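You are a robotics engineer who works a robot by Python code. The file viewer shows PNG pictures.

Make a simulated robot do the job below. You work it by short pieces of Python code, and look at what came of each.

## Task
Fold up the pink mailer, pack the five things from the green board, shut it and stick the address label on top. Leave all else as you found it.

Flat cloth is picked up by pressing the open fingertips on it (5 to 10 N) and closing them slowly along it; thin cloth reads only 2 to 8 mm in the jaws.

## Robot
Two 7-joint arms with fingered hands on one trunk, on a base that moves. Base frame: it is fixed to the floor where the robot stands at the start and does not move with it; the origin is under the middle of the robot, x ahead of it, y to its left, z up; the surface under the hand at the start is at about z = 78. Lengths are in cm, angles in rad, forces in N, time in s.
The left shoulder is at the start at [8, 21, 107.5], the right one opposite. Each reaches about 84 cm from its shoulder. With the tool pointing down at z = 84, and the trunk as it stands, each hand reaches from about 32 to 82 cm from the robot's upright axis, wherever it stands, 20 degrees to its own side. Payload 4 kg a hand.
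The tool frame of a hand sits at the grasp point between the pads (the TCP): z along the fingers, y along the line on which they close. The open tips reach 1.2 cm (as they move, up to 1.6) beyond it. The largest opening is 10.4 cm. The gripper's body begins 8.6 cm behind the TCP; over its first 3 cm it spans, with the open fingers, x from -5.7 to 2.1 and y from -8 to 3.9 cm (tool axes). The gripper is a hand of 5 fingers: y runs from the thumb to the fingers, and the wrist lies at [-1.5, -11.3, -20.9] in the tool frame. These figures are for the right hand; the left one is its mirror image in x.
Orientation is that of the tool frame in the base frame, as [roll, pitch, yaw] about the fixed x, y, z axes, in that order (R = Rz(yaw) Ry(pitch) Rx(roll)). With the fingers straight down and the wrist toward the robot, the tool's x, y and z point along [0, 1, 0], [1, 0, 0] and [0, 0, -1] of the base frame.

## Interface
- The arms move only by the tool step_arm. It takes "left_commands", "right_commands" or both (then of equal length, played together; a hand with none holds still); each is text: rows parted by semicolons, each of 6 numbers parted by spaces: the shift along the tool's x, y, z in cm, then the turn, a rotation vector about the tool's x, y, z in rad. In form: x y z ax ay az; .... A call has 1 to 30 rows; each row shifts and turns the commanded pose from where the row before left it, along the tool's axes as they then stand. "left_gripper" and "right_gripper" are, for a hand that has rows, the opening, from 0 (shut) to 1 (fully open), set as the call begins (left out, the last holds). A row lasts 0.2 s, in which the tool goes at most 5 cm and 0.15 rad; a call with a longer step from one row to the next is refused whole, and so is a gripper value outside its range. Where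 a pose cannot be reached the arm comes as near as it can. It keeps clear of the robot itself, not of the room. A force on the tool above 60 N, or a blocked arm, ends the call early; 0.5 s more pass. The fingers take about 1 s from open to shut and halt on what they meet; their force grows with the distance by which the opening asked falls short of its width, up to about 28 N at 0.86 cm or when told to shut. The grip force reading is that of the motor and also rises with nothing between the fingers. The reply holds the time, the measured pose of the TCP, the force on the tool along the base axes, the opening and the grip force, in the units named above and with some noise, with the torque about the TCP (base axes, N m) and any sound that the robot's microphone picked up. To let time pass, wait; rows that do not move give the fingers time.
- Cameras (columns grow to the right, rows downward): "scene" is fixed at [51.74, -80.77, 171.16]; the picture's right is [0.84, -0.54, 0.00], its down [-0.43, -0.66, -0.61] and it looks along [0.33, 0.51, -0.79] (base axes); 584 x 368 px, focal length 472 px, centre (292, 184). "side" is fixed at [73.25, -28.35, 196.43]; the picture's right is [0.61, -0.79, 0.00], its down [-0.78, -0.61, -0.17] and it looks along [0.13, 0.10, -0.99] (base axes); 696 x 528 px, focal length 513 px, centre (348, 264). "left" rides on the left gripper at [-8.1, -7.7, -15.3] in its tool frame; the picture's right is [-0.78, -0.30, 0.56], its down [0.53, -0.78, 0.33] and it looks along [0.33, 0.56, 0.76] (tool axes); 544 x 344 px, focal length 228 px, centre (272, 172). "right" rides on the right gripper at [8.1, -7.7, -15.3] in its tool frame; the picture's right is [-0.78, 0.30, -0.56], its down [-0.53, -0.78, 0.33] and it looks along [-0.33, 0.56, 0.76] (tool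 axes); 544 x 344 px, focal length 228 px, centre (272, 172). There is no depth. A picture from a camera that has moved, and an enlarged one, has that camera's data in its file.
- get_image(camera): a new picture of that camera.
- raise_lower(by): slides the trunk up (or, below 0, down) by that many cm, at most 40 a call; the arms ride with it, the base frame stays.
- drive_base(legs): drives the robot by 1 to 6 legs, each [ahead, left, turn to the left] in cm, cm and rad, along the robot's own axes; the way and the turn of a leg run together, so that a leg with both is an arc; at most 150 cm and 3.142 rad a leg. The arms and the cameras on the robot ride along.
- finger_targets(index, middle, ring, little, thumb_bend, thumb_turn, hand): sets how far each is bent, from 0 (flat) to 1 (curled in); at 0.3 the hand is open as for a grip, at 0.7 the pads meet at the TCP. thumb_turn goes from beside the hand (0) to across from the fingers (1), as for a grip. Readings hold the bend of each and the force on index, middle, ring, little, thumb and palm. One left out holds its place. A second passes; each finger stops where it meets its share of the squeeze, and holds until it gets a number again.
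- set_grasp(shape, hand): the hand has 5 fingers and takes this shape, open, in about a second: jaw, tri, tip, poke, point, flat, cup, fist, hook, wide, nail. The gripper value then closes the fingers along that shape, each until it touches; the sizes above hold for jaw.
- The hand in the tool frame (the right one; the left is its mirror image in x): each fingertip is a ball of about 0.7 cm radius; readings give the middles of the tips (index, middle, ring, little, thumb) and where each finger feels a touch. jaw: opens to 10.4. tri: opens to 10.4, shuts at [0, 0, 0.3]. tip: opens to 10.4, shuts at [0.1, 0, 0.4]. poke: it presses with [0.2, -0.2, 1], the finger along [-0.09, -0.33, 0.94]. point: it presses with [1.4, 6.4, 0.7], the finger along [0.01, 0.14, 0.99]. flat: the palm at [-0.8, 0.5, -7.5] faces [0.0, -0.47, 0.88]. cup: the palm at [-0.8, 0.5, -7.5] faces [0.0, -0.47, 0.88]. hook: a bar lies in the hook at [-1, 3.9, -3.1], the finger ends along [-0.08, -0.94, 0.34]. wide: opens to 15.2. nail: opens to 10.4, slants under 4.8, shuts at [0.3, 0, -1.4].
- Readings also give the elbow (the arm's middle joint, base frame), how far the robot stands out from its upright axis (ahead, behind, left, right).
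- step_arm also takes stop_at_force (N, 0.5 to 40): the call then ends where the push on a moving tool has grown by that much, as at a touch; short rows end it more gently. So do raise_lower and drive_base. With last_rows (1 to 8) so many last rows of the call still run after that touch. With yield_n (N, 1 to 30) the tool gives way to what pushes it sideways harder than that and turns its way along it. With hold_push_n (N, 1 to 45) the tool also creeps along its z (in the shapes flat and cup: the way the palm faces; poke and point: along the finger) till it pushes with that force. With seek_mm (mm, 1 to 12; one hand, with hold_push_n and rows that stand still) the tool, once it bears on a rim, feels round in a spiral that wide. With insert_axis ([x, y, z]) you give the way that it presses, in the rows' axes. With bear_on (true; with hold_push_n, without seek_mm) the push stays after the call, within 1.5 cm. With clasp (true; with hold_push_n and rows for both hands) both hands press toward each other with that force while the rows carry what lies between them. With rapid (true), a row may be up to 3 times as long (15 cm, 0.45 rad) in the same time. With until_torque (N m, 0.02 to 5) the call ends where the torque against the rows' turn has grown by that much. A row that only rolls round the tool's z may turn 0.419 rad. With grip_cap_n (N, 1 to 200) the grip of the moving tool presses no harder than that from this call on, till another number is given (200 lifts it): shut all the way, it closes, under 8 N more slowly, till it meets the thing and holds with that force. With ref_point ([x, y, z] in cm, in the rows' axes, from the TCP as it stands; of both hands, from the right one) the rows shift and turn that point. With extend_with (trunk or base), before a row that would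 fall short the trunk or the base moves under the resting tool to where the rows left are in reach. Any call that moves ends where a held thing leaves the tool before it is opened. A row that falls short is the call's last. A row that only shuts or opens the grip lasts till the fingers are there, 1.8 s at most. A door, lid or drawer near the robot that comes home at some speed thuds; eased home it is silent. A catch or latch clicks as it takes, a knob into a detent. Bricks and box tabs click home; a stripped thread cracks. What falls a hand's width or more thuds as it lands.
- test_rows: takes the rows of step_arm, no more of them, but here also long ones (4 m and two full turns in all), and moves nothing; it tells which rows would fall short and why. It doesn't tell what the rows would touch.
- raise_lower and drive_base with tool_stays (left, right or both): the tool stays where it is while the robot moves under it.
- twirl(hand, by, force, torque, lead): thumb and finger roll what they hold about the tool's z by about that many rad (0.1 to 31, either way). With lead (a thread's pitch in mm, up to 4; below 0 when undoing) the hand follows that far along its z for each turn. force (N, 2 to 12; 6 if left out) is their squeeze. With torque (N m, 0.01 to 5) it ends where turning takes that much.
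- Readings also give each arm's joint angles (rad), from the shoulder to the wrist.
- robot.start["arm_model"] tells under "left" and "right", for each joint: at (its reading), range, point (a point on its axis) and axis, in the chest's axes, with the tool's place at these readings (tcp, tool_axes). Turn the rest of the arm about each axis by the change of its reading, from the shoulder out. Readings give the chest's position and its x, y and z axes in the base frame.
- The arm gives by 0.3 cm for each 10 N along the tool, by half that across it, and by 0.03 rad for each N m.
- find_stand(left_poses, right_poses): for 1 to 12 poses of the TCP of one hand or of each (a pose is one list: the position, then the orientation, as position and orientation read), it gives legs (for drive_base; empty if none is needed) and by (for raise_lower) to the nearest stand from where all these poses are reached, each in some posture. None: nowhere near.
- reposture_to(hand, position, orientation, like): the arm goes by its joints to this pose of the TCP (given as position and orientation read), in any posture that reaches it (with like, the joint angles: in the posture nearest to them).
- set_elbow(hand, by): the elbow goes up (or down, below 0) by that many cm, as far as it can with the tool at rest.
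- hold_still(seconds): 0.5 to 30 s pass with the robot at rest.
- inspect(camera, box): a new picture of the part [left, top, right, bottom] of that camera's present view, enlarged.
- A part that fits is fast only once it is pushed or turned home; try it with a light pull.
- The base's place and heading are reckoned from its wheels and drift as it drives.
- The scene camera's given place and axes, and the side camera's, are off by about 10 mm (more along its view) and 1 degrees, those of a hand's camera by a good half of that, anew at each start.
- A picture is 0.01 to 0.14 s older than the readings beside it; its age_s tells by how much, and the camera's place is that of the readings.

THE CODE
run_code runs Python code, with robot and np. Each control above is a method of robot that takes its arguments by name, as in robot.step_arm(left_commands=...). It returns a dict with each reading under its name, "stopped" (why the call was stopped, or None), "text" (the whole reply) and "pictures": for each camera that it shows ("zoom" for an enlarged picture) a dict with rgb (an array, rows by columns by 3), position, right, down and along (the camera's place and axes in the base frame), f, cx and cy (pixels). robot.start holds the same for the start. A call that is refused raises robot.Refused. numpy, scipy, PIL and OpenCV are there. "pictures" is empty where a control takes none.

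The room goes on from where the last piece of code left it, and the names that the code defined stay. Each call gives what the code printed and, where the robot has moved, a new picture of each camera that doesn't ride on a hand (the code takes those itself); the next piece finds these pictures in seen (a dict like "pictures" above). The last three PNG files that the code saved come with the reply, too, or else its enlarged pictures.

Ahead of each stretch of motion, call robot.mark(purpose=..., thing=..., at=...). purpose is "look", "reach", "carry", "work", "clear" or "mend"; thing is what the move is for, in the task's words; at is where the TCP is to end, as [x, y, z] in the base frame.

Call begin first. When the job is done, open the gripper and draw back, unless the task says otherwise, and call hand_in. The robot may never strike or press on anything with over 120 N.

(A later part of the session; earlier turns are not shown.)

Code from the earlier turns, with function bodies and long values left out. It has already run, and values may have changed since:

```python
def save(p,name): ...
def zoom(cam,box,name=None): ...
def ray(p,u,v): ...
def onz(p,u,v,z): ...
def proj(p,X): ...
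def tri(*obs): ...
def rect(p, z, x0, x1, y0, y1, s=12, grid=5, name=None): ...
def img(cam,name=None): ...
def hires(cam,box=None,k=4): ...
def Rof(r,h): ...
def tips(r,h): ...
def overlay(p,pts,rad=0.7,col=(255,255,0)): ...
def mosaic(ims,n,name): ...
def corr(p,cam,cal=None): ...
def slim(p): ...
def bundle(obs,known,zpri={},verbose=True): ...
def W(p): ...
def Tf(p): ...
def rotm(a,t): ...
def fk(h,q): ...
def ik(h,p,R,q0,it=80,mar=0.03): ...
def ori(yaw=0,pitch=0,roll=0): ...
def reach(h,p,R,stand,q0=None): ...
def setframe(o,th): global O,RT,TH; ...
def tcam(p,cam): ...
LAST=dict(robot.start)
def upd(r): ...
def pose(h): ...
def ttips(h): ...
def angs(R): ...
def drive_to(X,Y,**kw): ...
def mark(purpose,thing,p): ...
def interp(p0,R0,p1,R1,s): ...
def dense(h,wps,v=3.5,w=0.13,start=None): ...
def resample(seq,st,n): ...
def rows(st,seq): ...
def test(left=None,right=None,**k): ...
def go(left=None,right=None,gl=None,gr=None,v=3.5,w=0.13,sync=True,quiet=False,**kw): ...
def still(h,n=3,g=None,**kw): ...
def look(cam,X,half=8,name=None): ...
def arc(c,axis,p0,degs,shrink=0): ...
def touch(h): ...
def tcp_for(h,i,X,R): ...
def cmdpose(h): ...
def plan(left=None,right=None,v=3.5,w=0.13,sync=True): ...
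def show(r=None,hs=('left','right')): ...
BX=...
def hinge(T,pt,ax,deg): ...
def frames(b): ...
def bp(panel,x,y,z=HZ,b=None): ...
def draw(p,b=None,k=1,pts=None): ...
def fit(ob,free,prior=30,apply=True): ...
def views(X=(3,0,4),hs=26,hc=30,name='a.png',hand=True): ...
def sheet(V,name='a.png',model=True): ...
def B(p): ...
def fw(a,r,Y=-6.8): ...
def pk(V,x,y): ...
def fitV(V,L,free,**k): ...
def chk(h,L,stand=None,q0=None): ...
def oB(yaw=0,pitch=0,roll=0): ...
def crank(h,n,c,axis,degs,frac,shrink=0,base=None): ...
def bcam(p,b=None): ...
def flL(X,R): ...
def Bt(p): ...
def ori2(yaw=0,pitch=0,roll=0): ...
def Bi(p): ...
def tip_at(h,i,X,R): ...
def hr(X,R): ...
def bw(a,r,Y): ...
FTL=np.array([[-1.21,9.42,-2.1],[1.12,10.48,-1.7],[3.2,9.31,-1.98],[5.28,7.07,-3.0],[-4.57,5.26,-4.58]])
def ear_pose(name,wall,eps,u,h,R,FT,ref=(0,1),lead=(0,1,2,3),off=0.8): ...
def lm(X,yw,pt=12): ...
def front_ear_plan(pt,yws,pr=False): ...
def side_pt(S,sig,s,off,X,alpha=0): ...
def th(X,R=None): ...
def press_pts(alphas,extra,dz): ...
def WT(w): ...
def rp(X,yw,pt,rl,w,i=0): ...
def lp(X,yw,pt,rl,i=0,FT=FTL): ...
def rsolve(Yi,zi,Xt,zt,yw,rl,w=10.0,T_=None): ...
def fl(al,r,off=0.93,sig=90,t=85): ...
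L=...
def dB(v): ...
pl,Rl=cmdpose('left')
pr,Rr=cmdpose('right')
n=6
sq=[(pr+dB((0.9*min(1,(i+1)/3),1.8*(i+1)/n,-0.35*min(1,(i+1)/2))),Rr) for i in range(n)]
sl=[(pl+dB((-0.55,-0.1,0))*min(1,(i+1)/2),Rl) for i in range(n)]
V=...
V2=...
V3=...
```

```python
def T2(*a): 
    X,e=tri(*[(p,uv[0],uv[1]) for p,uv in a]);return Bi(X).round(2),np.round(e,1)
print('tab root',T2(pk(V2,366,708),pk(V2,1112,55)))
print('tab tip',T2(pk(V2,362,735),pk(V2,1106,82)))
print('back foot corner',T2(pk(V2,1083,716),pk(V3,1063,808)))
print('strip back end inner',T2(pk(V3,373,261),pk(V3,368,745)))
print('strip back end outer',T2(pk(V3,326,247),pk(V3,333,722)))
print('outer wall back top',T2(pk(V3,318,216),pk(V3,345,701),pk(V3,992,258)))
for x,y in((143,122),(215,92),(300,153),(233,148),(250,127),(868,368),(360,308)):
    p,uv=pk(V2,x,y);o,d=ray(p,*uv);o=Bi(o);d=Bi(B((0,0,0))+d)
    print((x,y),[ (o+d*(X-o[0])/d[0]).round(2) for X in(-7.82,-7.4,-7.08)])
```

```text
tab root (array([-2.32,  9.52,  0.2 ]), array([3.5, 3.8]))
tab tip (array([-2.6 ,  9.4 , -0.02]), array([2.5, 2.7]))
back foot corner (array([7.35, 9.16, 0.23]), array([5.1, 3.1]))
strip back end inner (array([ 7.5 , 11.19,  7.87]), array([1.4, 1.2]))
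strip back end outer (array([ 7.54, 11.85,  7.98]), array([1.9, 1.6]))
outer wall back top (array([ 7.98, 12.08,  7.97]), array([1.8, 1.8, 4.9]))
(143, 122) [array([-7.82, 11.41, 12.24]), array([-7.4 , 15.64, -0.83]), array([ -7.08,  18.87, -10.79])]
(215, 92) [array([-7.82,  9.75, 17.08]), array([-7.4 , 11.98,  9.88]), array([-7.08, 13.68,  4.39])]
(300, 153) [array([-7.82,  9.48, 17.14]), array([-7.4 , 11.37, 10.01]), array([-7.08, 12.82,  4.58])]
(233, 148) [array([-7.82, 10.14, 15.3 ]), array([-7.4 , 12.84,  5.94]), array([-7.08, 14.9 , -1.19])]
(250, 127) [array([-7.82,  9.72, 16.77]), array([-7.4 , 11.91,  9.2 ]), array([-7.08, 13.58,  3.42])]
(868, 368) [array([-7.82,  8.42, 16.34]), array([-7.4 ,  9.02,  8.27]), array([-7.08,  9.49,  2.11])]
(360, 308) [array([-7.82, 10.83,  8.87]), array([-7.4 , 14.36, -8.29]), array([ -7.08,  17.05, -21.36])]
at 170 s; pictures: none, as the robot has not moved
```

```python
TR=WT(9.9);TR[0]=[0.65,5.65,0.38]
def rq(Y,z,yw,rl,s,xc):
    T_=TR.copy();T_[4]=[0,-4.9+0.31*s,0.24-s];p,R,pt,Q=rsolve(Y,z,xc,7.8,yw,rl,T_=T_);print(round(pt),Q.round(1).tolist());return p,R
p,R=pose('right');print(Bi(p+TR@R.T).round(2))
Pa=rq(8.95,2.6,9,17,3.5,-7.95);Pb=rq(8.8,1.75,9,12,4.0,-7.95);Pc=rq(10.9,2.35,9,13,3.6,-7.85)
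mark('work','pink mailer: left inner wall',Pc[0])
r=go(right=[(*Pa,0.5),(*Pb,0.5),(*Pc,0.3)],w=0.05,stop_at_force=24)
show(hs=['left'])
print(Bi(ttips('left')).round(2));print(Bi(ttips('right')).round(2))
V={'side':look('side',B((0,0,4)),24),'scene':look('scene',B((0,2,5)),24),'right':look('right',B((-3,9,5)),14),'left':look('left',B((3,12,6)),18)}
sheet(V,'b.png',model=True)
V2={'r':look('right',B((-6,10.5,4)),7),'s':look('scene',B((-1,9.5,1)),6),'d':look('side',B((6,10.5,3)),6),'l':look('left',B((6,12,3)),9)};sheet(V2,'a.png',model=False)
```

```text
[[ 1.05  9.32  3.06]
 [ 1.29  7.71  2.4 ]
 [ 1.74  6.05  2.12]
 [ 2.23  4.02  3.32]
 [-9.6   6.    5.53]]
-13 [[0.0, 9.0, 2.6], [0.3, 7.3, 2.1], [0.7, 5.6, 1.9], [1.2, 3.7, 3.3], [-8.0, 5.4, 7.8]]
-14 [[-0.4, 8.8, 1.7], [-0.1, 7.1, 1.4], [0.4, 5.4, 1.4], [0.8, 3.6, 2.9], [-7.9, 5.6, 7.8]]
-13 [[0.1, 10.9, 2.3], [0.4, 9.2, 1.9], [0.8, 7.5, 1.9], [1.3, 5.7, 3.4], [-7.8, 7.7, 7.8]]
right t=173.1 [-4.78 13.11  3.63] ypr [ 24.5 -12.9  12.9] F [-1.9 -7.5  1.8] w 9.12 ff [8.1, 0.0, 0.0, 0.0, 2.9, 0.0] elb [-37.   3.  18.] touch [(0, array([-0.74, 16.09,  1.56])), (4, array([-7.5 , 11.04,  7.91]))]
left t=173.1 [ 9.27 24.82 -0.52] ypr [-71.8  28.   16.8] F [ 2.   6.6 -0.6] w 0.0 ff [1.1, 0.1, 0.1, 0.0, 5.9, 0.1] elb [-30.  46.  20.] touch [(0, array([ 8.04, 18.85,  6.14])), (4, array([ 5.72, 19.19,  5.54]))]
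[[ 9.78  9.32  5.73]
 [12.22  8.72  6.32]
 [14.02 10.21  6.88]
 [15.49 13.2   7.43]
 [ 6.93 13.1   5.39]]
[[ -1.21  10.02   2.23]
 [  0.14   8.75   1.71]
 [  0.53   7.06   1.67]
 [  1.06   5.32   3.2 ]
 [-10.73   7.72   4.73]]
at 174 s; pictures: scene, side, b.png, a.png
```

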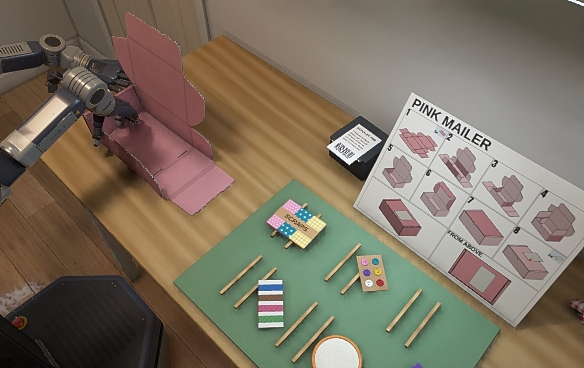

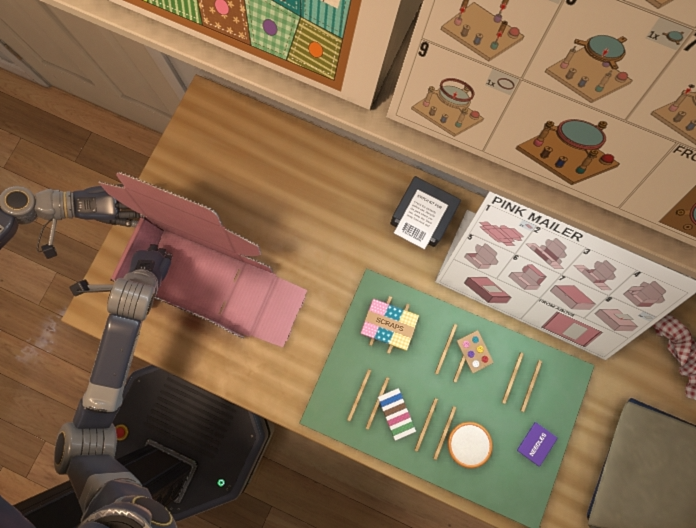

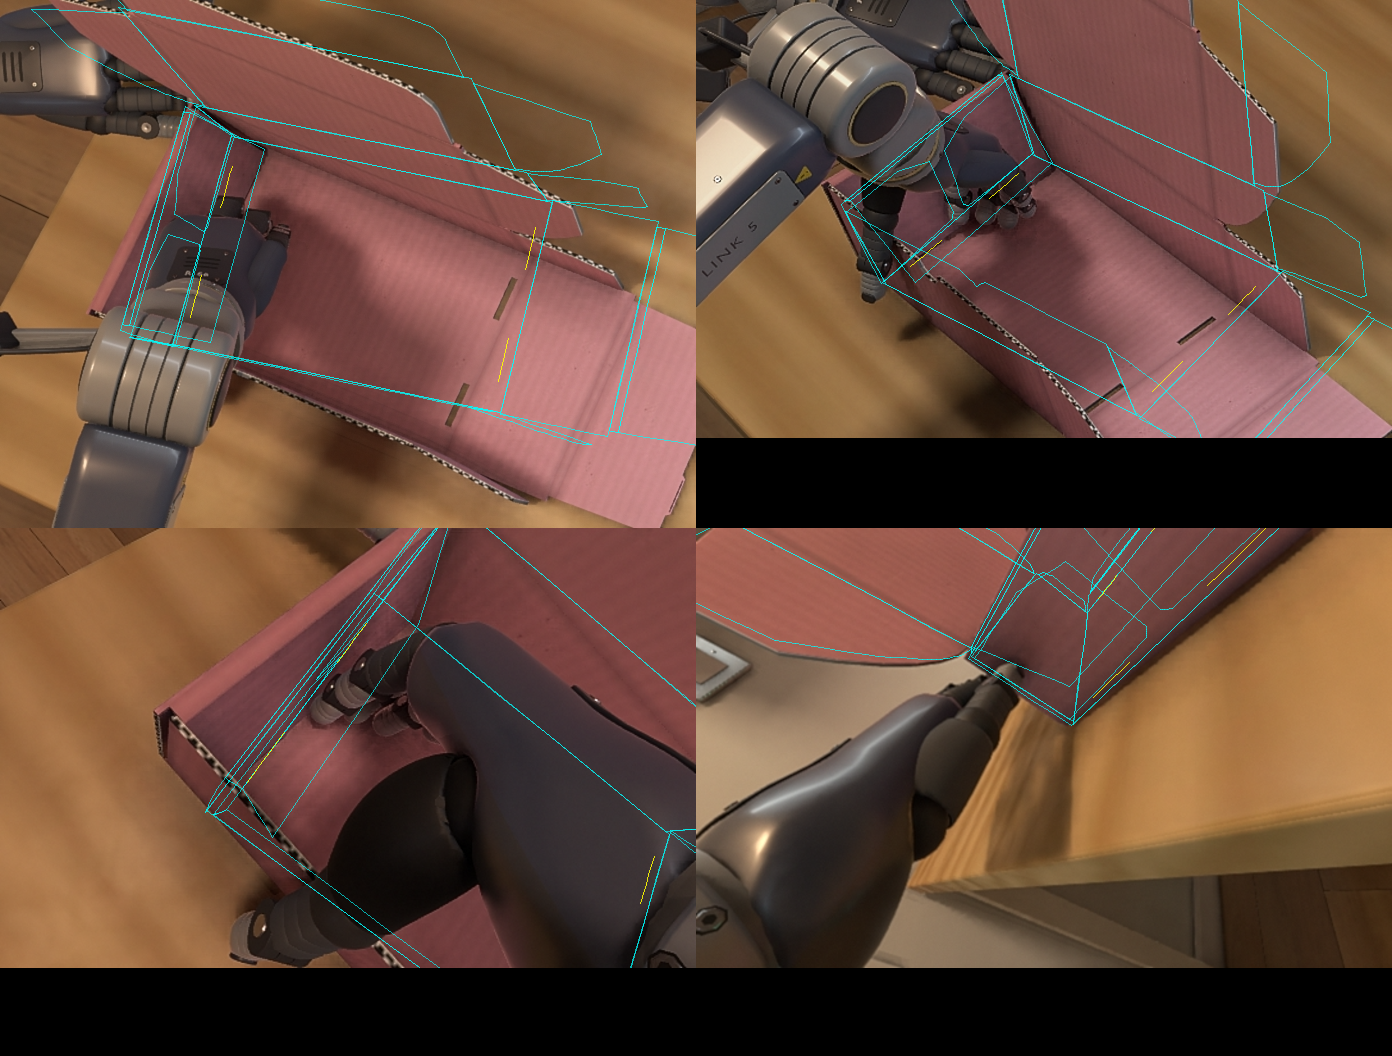

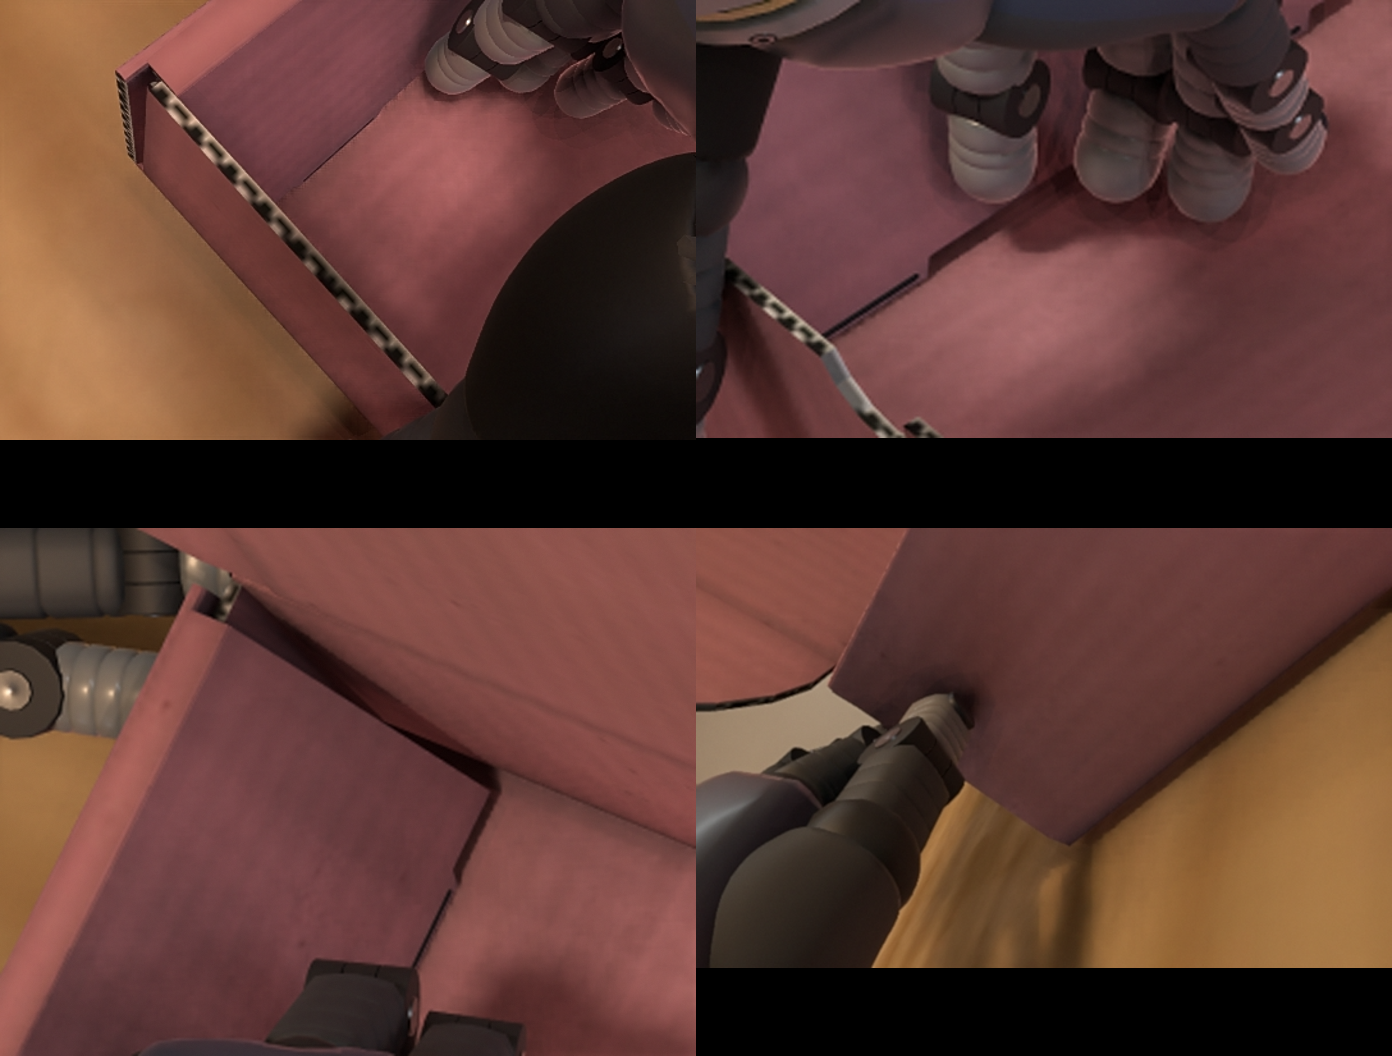

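```python
BX.update(tL=100,uL=65,aF=90)
L=[(515,278,'base',5.6,-11.2,.25),(497,319,'base',2.5,-11.2,.25),(465,384,'base',-2.5,-11.2,.25),(448,426,'base',-5.6,-11.2,.25),
(1214,318,'base',5.6,-11.2,.25),(1179,343,'base',2.5,-11.2,.25),(1121,386,'base',-2.5,-11.2,.25),
(172,716,'front',-15.35,11.55),(1073,724,'base',7.8,11.9),(969,660,'sL',7.82,19.65),(162,757,'base',-7.8,11.9),(155,713,'sL',-7.82,19.65),(91,311,'sL',-7.82,19.65),(824,184,'sL',-7.82,19.65),
(511,229,'back',15.45,-11.55),(1224,226,'back',15.45,-11.55),(926,278,'front',-14.3,0)]
fitV(V,L,['x','y','yaw','aF','aB','sL'])
print(Bi(ttips('left')).round(2));print(Bi(ttips('right')).round(2))
sheet(V,'b.png',model=True)
FN=FTL.copy();FN=np.array([[-1.16,9.61,-2.43],[1.11,10.61,-1.87],[3.28,9.71,-2.38],[5.48,7.47,-3.61],[-4.43,5.57,-4.67]])
for yw,pt,rl in((-90,15,10),(-70,15,10),(-66,15,0),(-66,20,10)):
    p,R,T_=lp((-1.6,12.85,3.0),yw,pt,rl,FT=FN);chk('left',[(str((yw,pt,rl)),p,R)]);print(T_.round(1).tolist())
```

```text
{'x': 0.45, 'y': 6.96, 'yaw': 1.44, 'aF': 88.93, 'aB': 87.58, 'sL': 90.53} res(mm) [1.2 1.2 0.1 1.5 0.7 0.5 0.6 3.  4.8 0.6 3.  4.2 1.9 0.3 0.6 0.6 2.9]
[[ 9.66  9.87  5.73]
 [12.18  9.76  6.32]
 [13.65 11.58  6.88]
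 [14.51 14.79  7.43]
 [ 6.13 13.03  5.39]]
[[ -1.25   8.42   2.23]
 [  0.32   7.44   1.71]
 [  1.03   5.86   1.67]
 [  1.9    4.25   3.2 ]
 [-10.14   4.31   4.73]]
left (-90, 15, 10) err 0.0 margin 0.57 elb [-32.  44.  17.] wr [-2. 45. 16.] [ 1.16  0.76 -1.28  1.16  1.65 -1.44 -1.82]
[[-1.6, 12.8, 3.0], [0.7, 11.7, 3.1], [2.8, 12.7, 3.7], [4.8, 15.2, 4.7], [-5.0, 17.3, 3.5]]
left (-70, 15, 10) err 0.0 margin 0.30 elb [-40.  40.  14.] wr [-10.  43.  16.] [ 1.57  0.54 -1.44  1.51  1.42 -1.3  -1.55]
[[-1.6, 12.9, 3.0], [0.9, 12.6, 3.1], [2.5, 14.2, 3.7], [3.6, 17.3, 4.7], [-6.3, 15.9, 3.5]]
left (-66, 15, 0) err 0.0 margin 0.31 elb [-40.  41.  14.] wr [-10.  43.  15.] [ 1.55  0.58 -1.45  1.48  1.46 -1.32 -1.38]
[[-1.6, 12.8, 3.0], [0.9, 12.8, 2.7], [2.5, 14.6, 3.0], [3.5, 17.7, 3.6], [-6.4, 15.6, 4.1]]
left (-66, 20, 10) err 0.0 margin 0.19 elb [-42.  40.  14.] wr [-12.  44.  14.] [ 1.68  0.57 -1.59  1.49  1.56 -1.18 -1.61]
[[-1.6, 12.8, 3.0], [0.9, 12.7, 3.2], [2.4, 14.5, 3.8], [3.3, 17.7, 4.5], [-6.5, 15.7, 3.1]]
at 174 s; pictures: b.png
```

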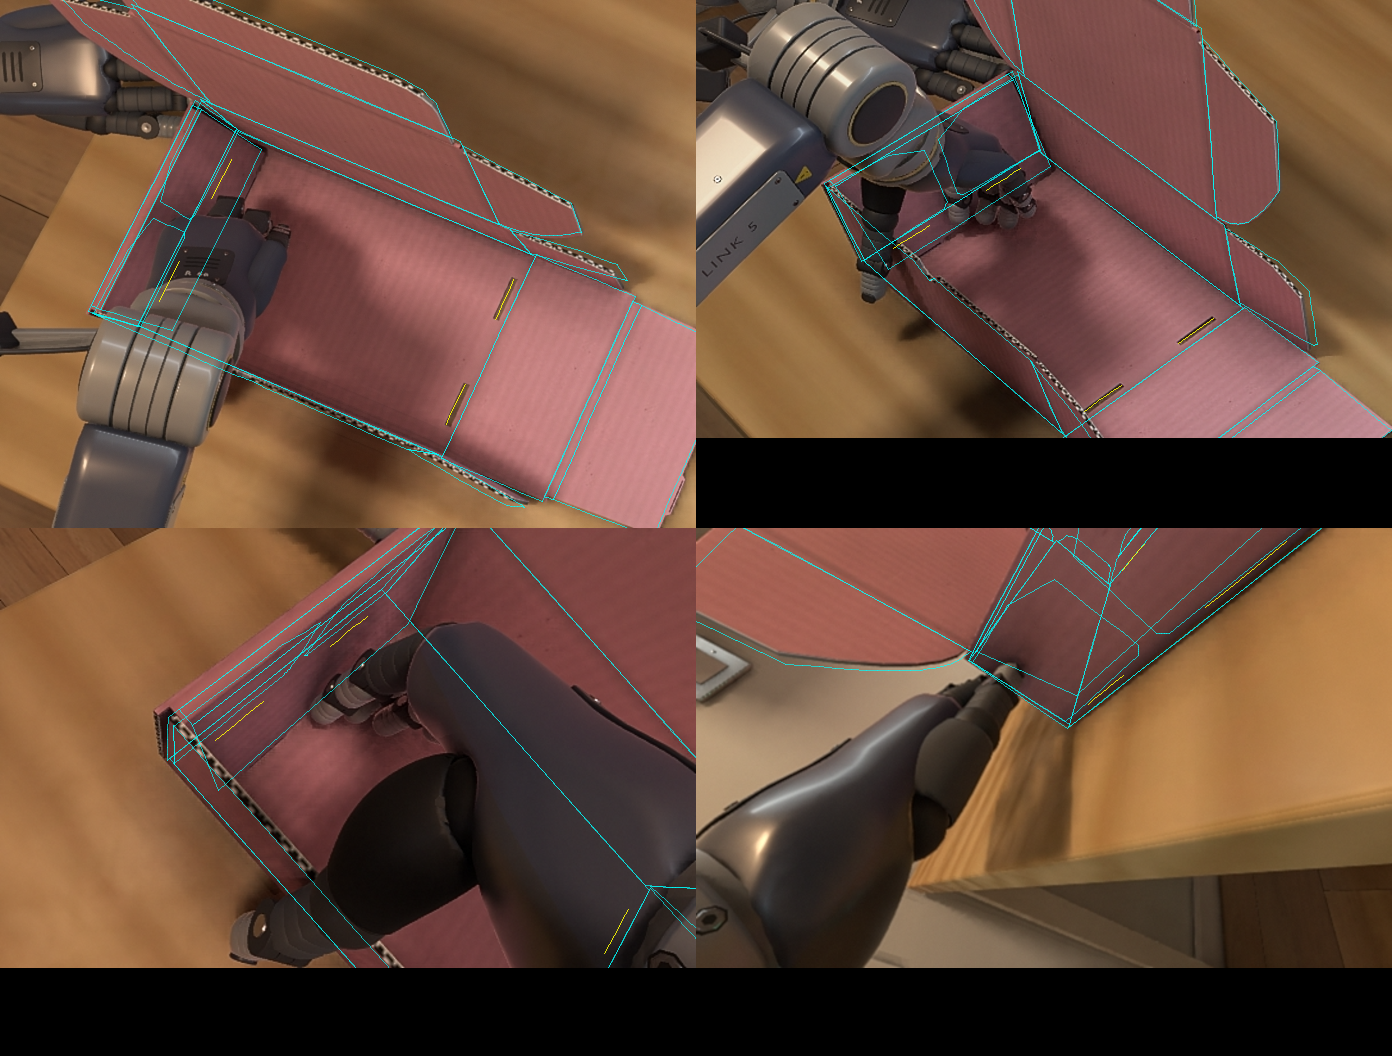

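```python
pr,Rr=cmdpose('right')
ax=(Rr.T@np.array([0,0,-1.0])).round(3).tolist()
mark('work','pink mailer: hold the floor',pr+[0,0,-0.7])
d=Rr.T@np.array([0,0,-0.25])
r=upd(robot.step_arm(right_commands='; '.join(['%.3f %.3f %.3f 0 0 0'%tuple(d)]*2+['0 0 0 0 0 0']*3),hold_push_n=15,insert_axis=ax,bear_on=True));show(r)
print(Bi(ttips('right')).round(2))
```

```text
left t=176.0 [ 9.3  25.1  -0.51] ypr [-71.5  28.   16.5] F [ 4.   8.9 -1.5] w 9.62 ff [2.6, 0.1, 0.1, 0.1, 8.1, 0.1] elb [-30.  46.  20.] touch [(0, array([ 7.83, 19.3 ,  6.87])), (4, array([ 5.33, 19.42,  5.37]))]
right t=176.0 [-4.54 13.25  3.44] ypr [ 24.2 -11.9  13.1] F [ -7.7 -10.4  14.8] w 8.93 ff [12.4, 0.1, 0.0, 0.0, 10.3, 0.1] elb [-37.   3.  17.] touch [(0, array([-0.7 , 16.15,  1.45])), (4, array([-7.4 , 11.08,  7.84]))]
[[-1.09  8.73  2.17]
 [ 0.59  7.57  1.61]
 [ 1.3   5.98  1.57]
 [ 2.13  4.35  3.09]
 [-9.92  4.45  4.45]]
at 176 s; pictures: scene, side
```

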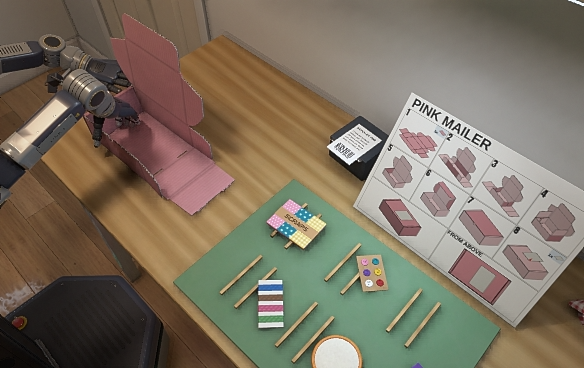

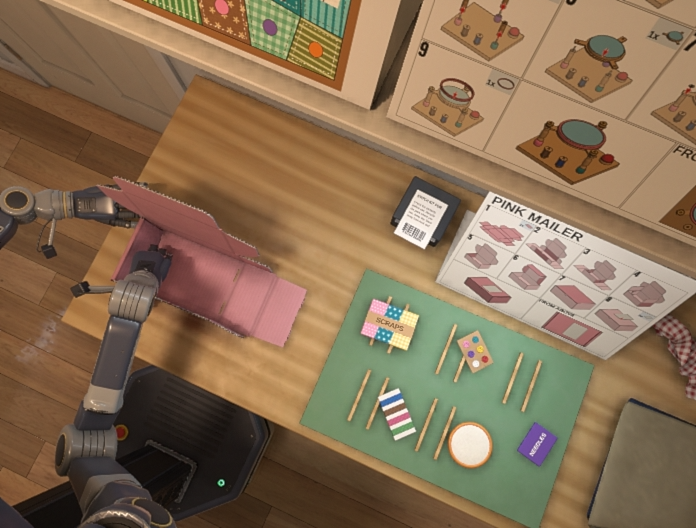

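```python
def go2(h,wps,**kw):
    """go, and carry on if the call ended only because a touched thing left the hand"""
    r=go(**{h:wps},**kw)
    if r.get('stopped') and 'left the tool' in r['stopped']:
        p=pose(h)[0];d=[np.linalg.norm(np.array(w[0])-p) for w in wps];k=int(np.argmin(d))
        if k<len(wps)-1 and np.linalg.norm(np.array(wps[k+1][0])-p)<np.linalg.norm(np.array(wps[k+1][0])-np.array(wps[k][0]))+0.5: k+=1
        kw.pop('gl',None);kw.pop('gr',None)
        r=go(**{h:wps[k:]},**kw)
    return r
print(LAST['left_fingertips'],LAST['left_bend'])
W1=lp((10.2,11.2,5.6),-69,28,15,FT=FN)[:2];W2=lp((9.6,15.0,5.2),-69,27,14,FT=FN)[:2];W3=lp((3,15.6,4.0),-70,20,11,FT=FN)[:2];W4=lp((-2.0,14.8,3.0),-70,15,8,FT=FN)[:2]
mark('reach','pink mailer: left outer wall',W4[0])
r=go2('left',[(*W1,0.7),W2,W3,W4])
show(hs=['right'])
print(Bi(ttips('left')).round(2));print(Bi(ttips('right')).round(2))
V={'side':look('side',B((0,0,4)),24),'scene':look('scene',B((0,2,5)),24),'right':look('right',B((-3,9,5)),14),'left':look('left',B((0,12,5)),18)}
sheet(V,'b.png',model=True);sheet(V,'a.png',model=False)
```

```text
[[-1.22, 9.62, -2.67], [1.11, 10.61, -1.87], [3.28, 9.71, -2.38], [5.48, 7.47, -3.61], [-3.63, 5.67, -4.82]] [0.0, 0.0, 0.0, 0.01, 0.71, 0.0]
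left t=179.3 [-3.47 30.01 -1.53] ypr [-71.5  14.3   9. ] F [-0.8  1.   0.1] w 0.0 ff [0.0, 1.0, 0.0, 0.1, 0.1, 0.1] elb [-39.  50.  24.] touch [(1, array([ 0.25, 20.11,  3.09]))]
right t=179.3 [-4.43 13.61  2.78] ypr [ 25.2 -10.9  13.4] F [-2.7 -3.8 15.7] w 8.93 ff [1.2, 13.6, 0.5, 0.0, 1.2, 0.0] elb [-38.   2.  17.] touch [(0, array([-0.46, 16.87,  0.81])), (1, array([ 0.98, 14.88,  0.24])), (2, array([ 2.11, 13.49,  0.19])), (4, array([-6.8 , 11.31,  7.92]))]
[[-2.22 14.35  3.07]
 [ 0.3  14.02  3.05]
 [ 1.96 15.66  3.65]
 [ 3.1  18.69  4.6 ]
 [-6.42 17.41  3.74]]
[[-0.87  9.27  1.43]
 [ 0.59  8.03  1.02]
 [ 1.44  6.53  1.08]
 [ 2.29  4.83  2.51]
 [-9.68  4.78  3.67]]
at 180 s; pictures: scene, side, b.png, a.png
```

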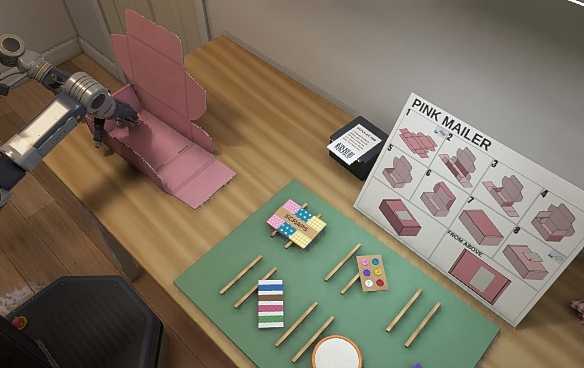

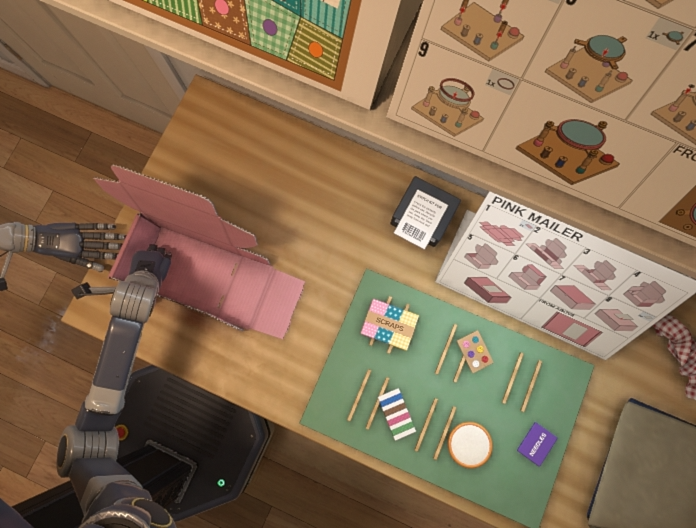

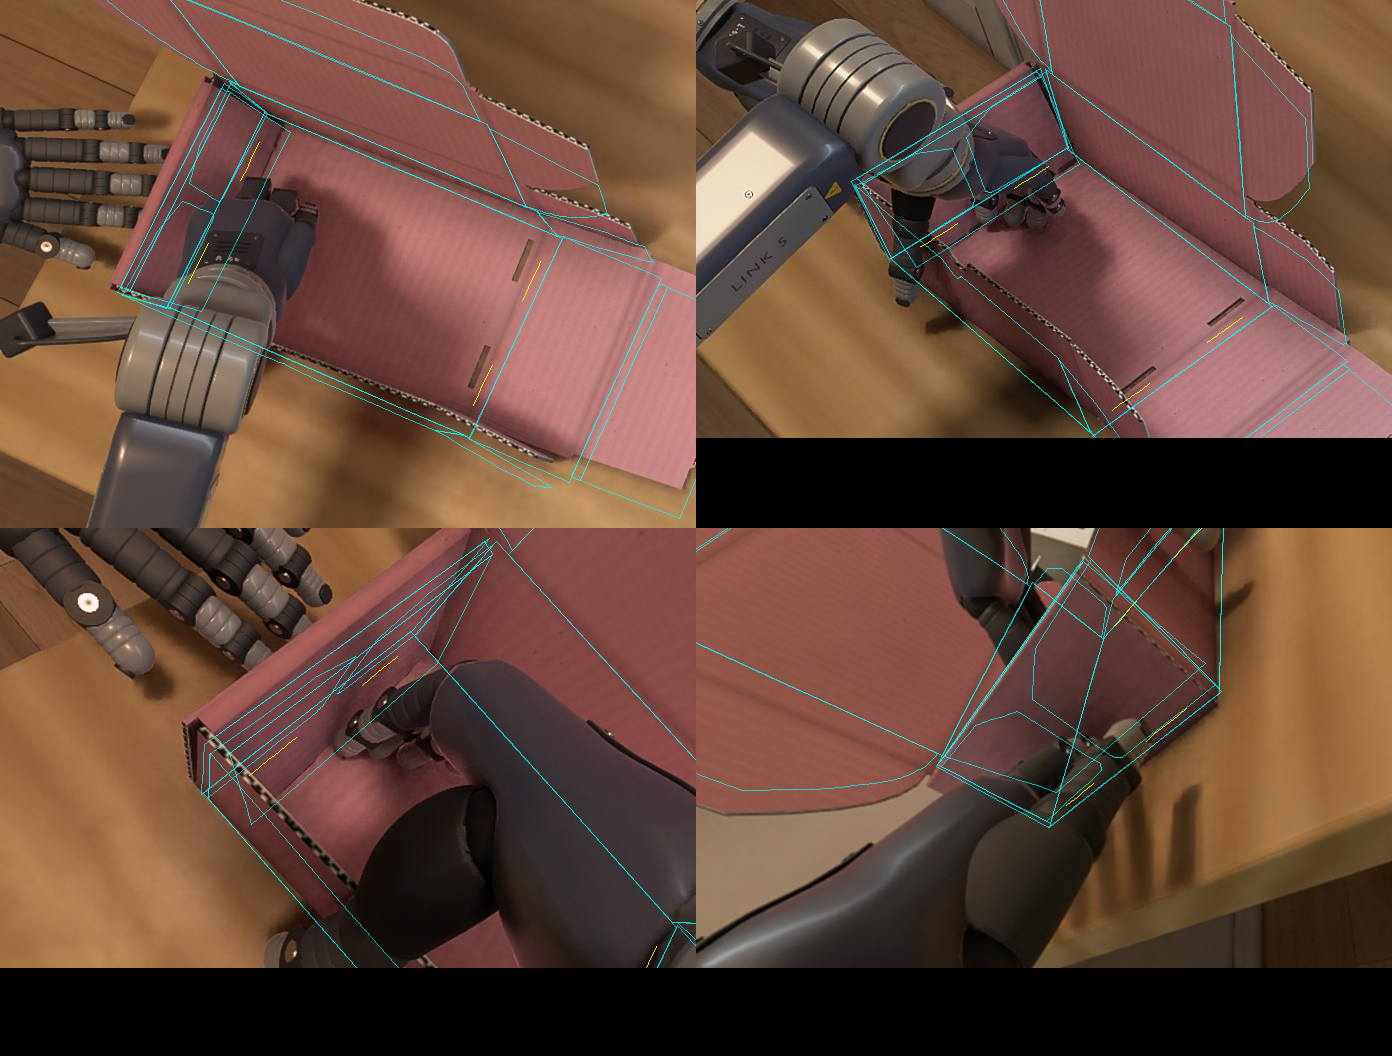

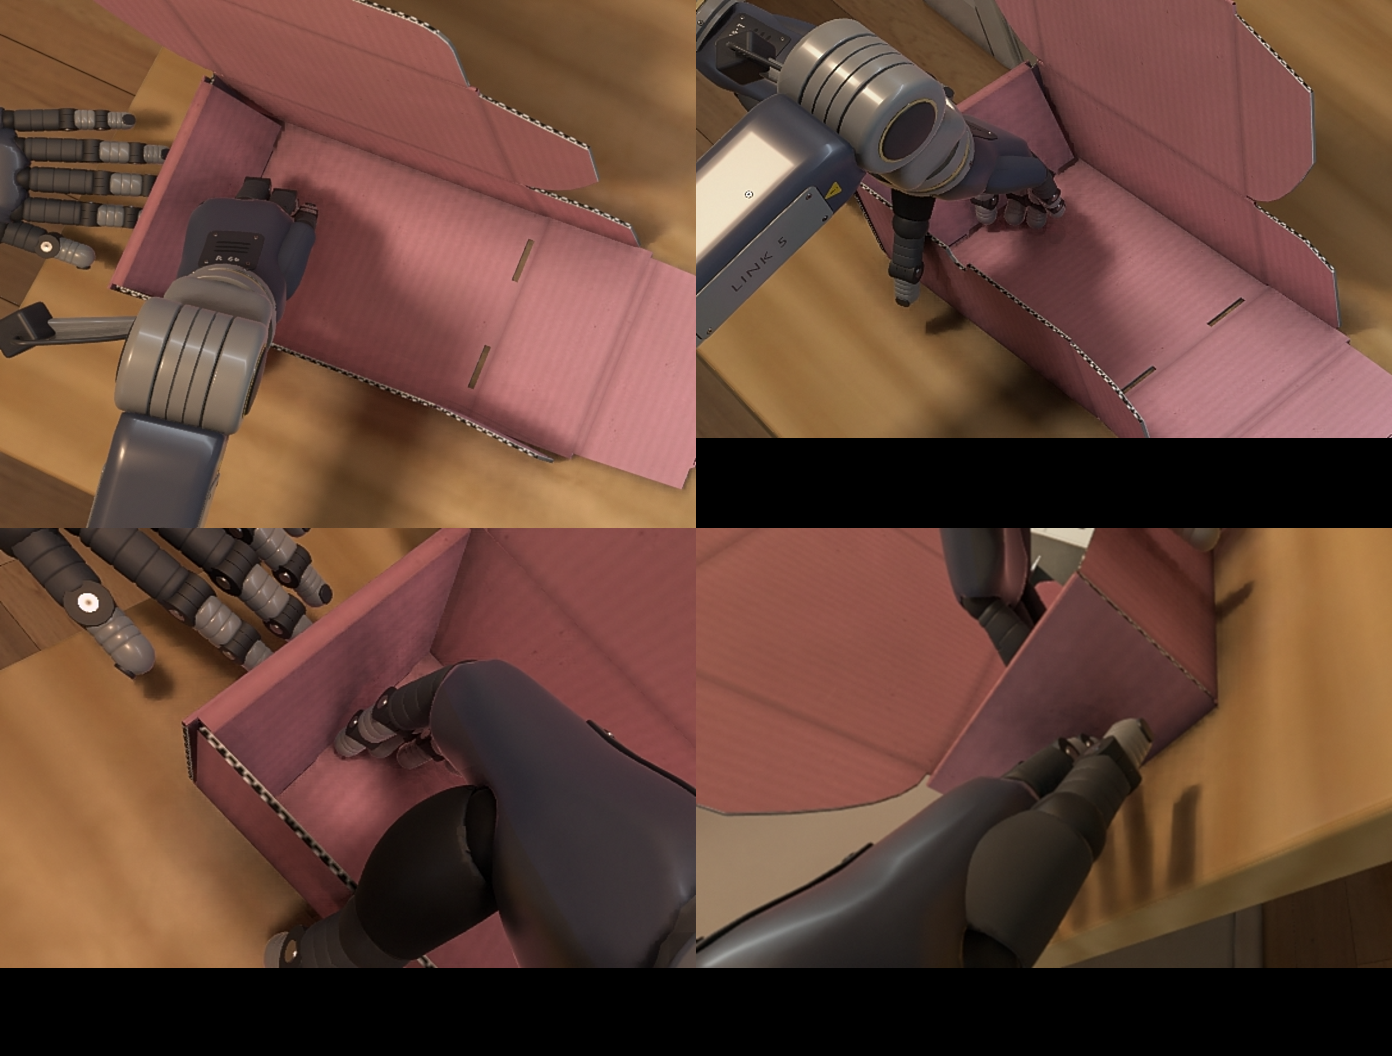

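```python
L=[(530,239,'base',5.6,-11.2,.25),(515,281,'base',2.5,-11.2,.25),(486,346,'base',-2.5,-11.2,.25),(471,388,'base',-5.6,-11.2,.25),
(1242,299,'base',5.6,-11.2,.25),(1209,324,'base',2.5,-11.2,.25),(1154,368,'base',-2.5,-11.2,.25),
(201,730,'front',-15.35,11.55),(1216,705,'base',-7.8,11.9),(927,787,'sL',7.82,19.65),(193,781,'base',-7.8,11.9),(184,724,'sL',-7.82,19.65),(112,287,'sL',-7.82,19.65),(206,76,'sL',7.82,19.65),(1030,62,'sL',7.82,19.65),(1080,572,'sL',-7.82,19.65),
(526,186,'back',15.45,-11.55),(1252,201,'back',15.45,-11.55),(960,266,'front',-14.3,0),(279,127,'uL',7.08,27.74,.25),(1073,162,'uL',7.08,27.74,.25),(432,648,'uL',7.08,27.74,.25)]
fitV(V,L,['x','y','yaw','aF','aB','sL','tL','uL'])
print([Bi(bp(*a)).round(2) for a in(('sL',0,19.65),('tL',0,20.3),('uL',0,27.74))])
print(Bi(ttips('left')).round(2));print(Bi(ttips('right')).round(2));print([None if t is None else Bi(t).round(2) for t in touch('right')])
p,R=pose('right');print(Bi(p+TR@R.T).round(2))
```

```text
{'x': 1.03, 'y': 8.06, 'yaw': 3.98, 'aF': 90.17, 'aB': 86.31, 'sL': 90.42, 'tL': 94.49, 'uL': 65.7} res(mm) [0.7 1.2 0.3 1.5 0.  0.4 0.8 0.1 2.  1.4 0.2 2.  2.5 1.2 1.9 1.1 0.3 2.  0.8 1.8 4.7 1.6]
[array([-0.  , 11.84,  7.9 ]), array([ 0.  , 11.2 ,  7.84]), array([0.  , 8.73, 0.83])]
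[[-2.23 13.37  3.07]
 [ 0.27 12.94  3.05]
 [ 1.99 14.5   3.65]
 [ 3.27 17.47  4.6 ]
 [-6.29 16.62  3.74]]
[[ -1.11   8.24   1.43]
 [  0.29   6.94   1.02]
 [  1.08   5.4    1.08]
 [  1.85   3.67   2.51]
 [-10.11   4.15   3.67]]
[array([-0.88,  8.9 ,  0.81]), array([0.42, 6.81, 0.24]), array([1.46, 5.34, 0.19]), None, array([-7.59,  3.79,  7.92])]
[[ -0.19   8.58   1.5 ]
 [  0.35   6.97   1.08]
 [  1.07   5.38   1.06]
 [  1.76   3.62   2.55]
 [-10.38   3.9    3.67]]
at 180 s; pictures: none, as the robot has not moved
```

```python
pl,Rl=cmdpose('left');pr,Rr=cmdpose('right');pm=pose('right')[0]
tgt=pm+dB((0.0,2.9,0.75))
mark('work','pink mailer: left inner wall',tgt)
n=10
sq=[(pm+dB((0,2.9*(i+1)/n,0.2+0.55*(i+1)/n)),Rr) for i in range(n)]
sl=[(pl+dB((0,-0.3,0))*min(1,(i+1)/2),Rl) for i in range(n)]
r=go(left=sl,right=sq,v=5,w=0.15,stop_at_force=36)
print(Bi(ttips('left')).round(2));print(Bi(ttips('right')).round(2))
V={'side':look('side',B((0,0,4)),24),'scene':look('scene',B((0,2,5)),24),'right':look('right',B((-3,9,5)),14),'left':look('left',B((0,12,5)),18)}
sheet(V,'b.png',model=True)
V2={'r':look('right',B((-6,10.5,4)),7),'s':look('scene',B((-1,9.5,1)),6),'d':look('side',B((6,10.5,3)),6),'l':look('left',B((0,12,3)),9)};sheet(V2,'a.png',model=False)
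```

```text
left t=182.2 [-3.1  30.28 -1.65] ypr [-70.1  14.8   8.9] F [0.3 9.6 0.7] w 0.0 ff [0.0, 9.8, 0.1, 0.0, 0.0, 0.0] elb [-39.  50.  24.] touch [(1, array([ 1.13, 20.69,  2.94]))]
right t=182.2 [-4.78 15.88  3.03] ypr [ 24.6 -13.   13.1] F [-1.  -9.4  0.3] w 9.63 ff [9.0, 1.6, 0.0, 0.0, 0.1, 0.0] elb [-37.   4.  18.] touch [(0, array([ 0.15, 19.64,  1.21])), (1, array([ 0.73, 17.09,  0.2 ]))]
[[-1.69 13.63  2.95]
 [ 0.94 13.44  2.75]
 [ 2.57 14.91  3.59]
 [ 3.77 17.92  4.52]
 [-5.77 16.84  3.67]]
[[ -0.23  11.03   1.64]
 [  0.22   9.15   1.11]
 [  0.83   7.61   1.14]
 [  1.63   5.89   2.58]
 [-10.64   6.23   4.14]]
at 182 s; pictures: scene, side, b.png, a.png
```

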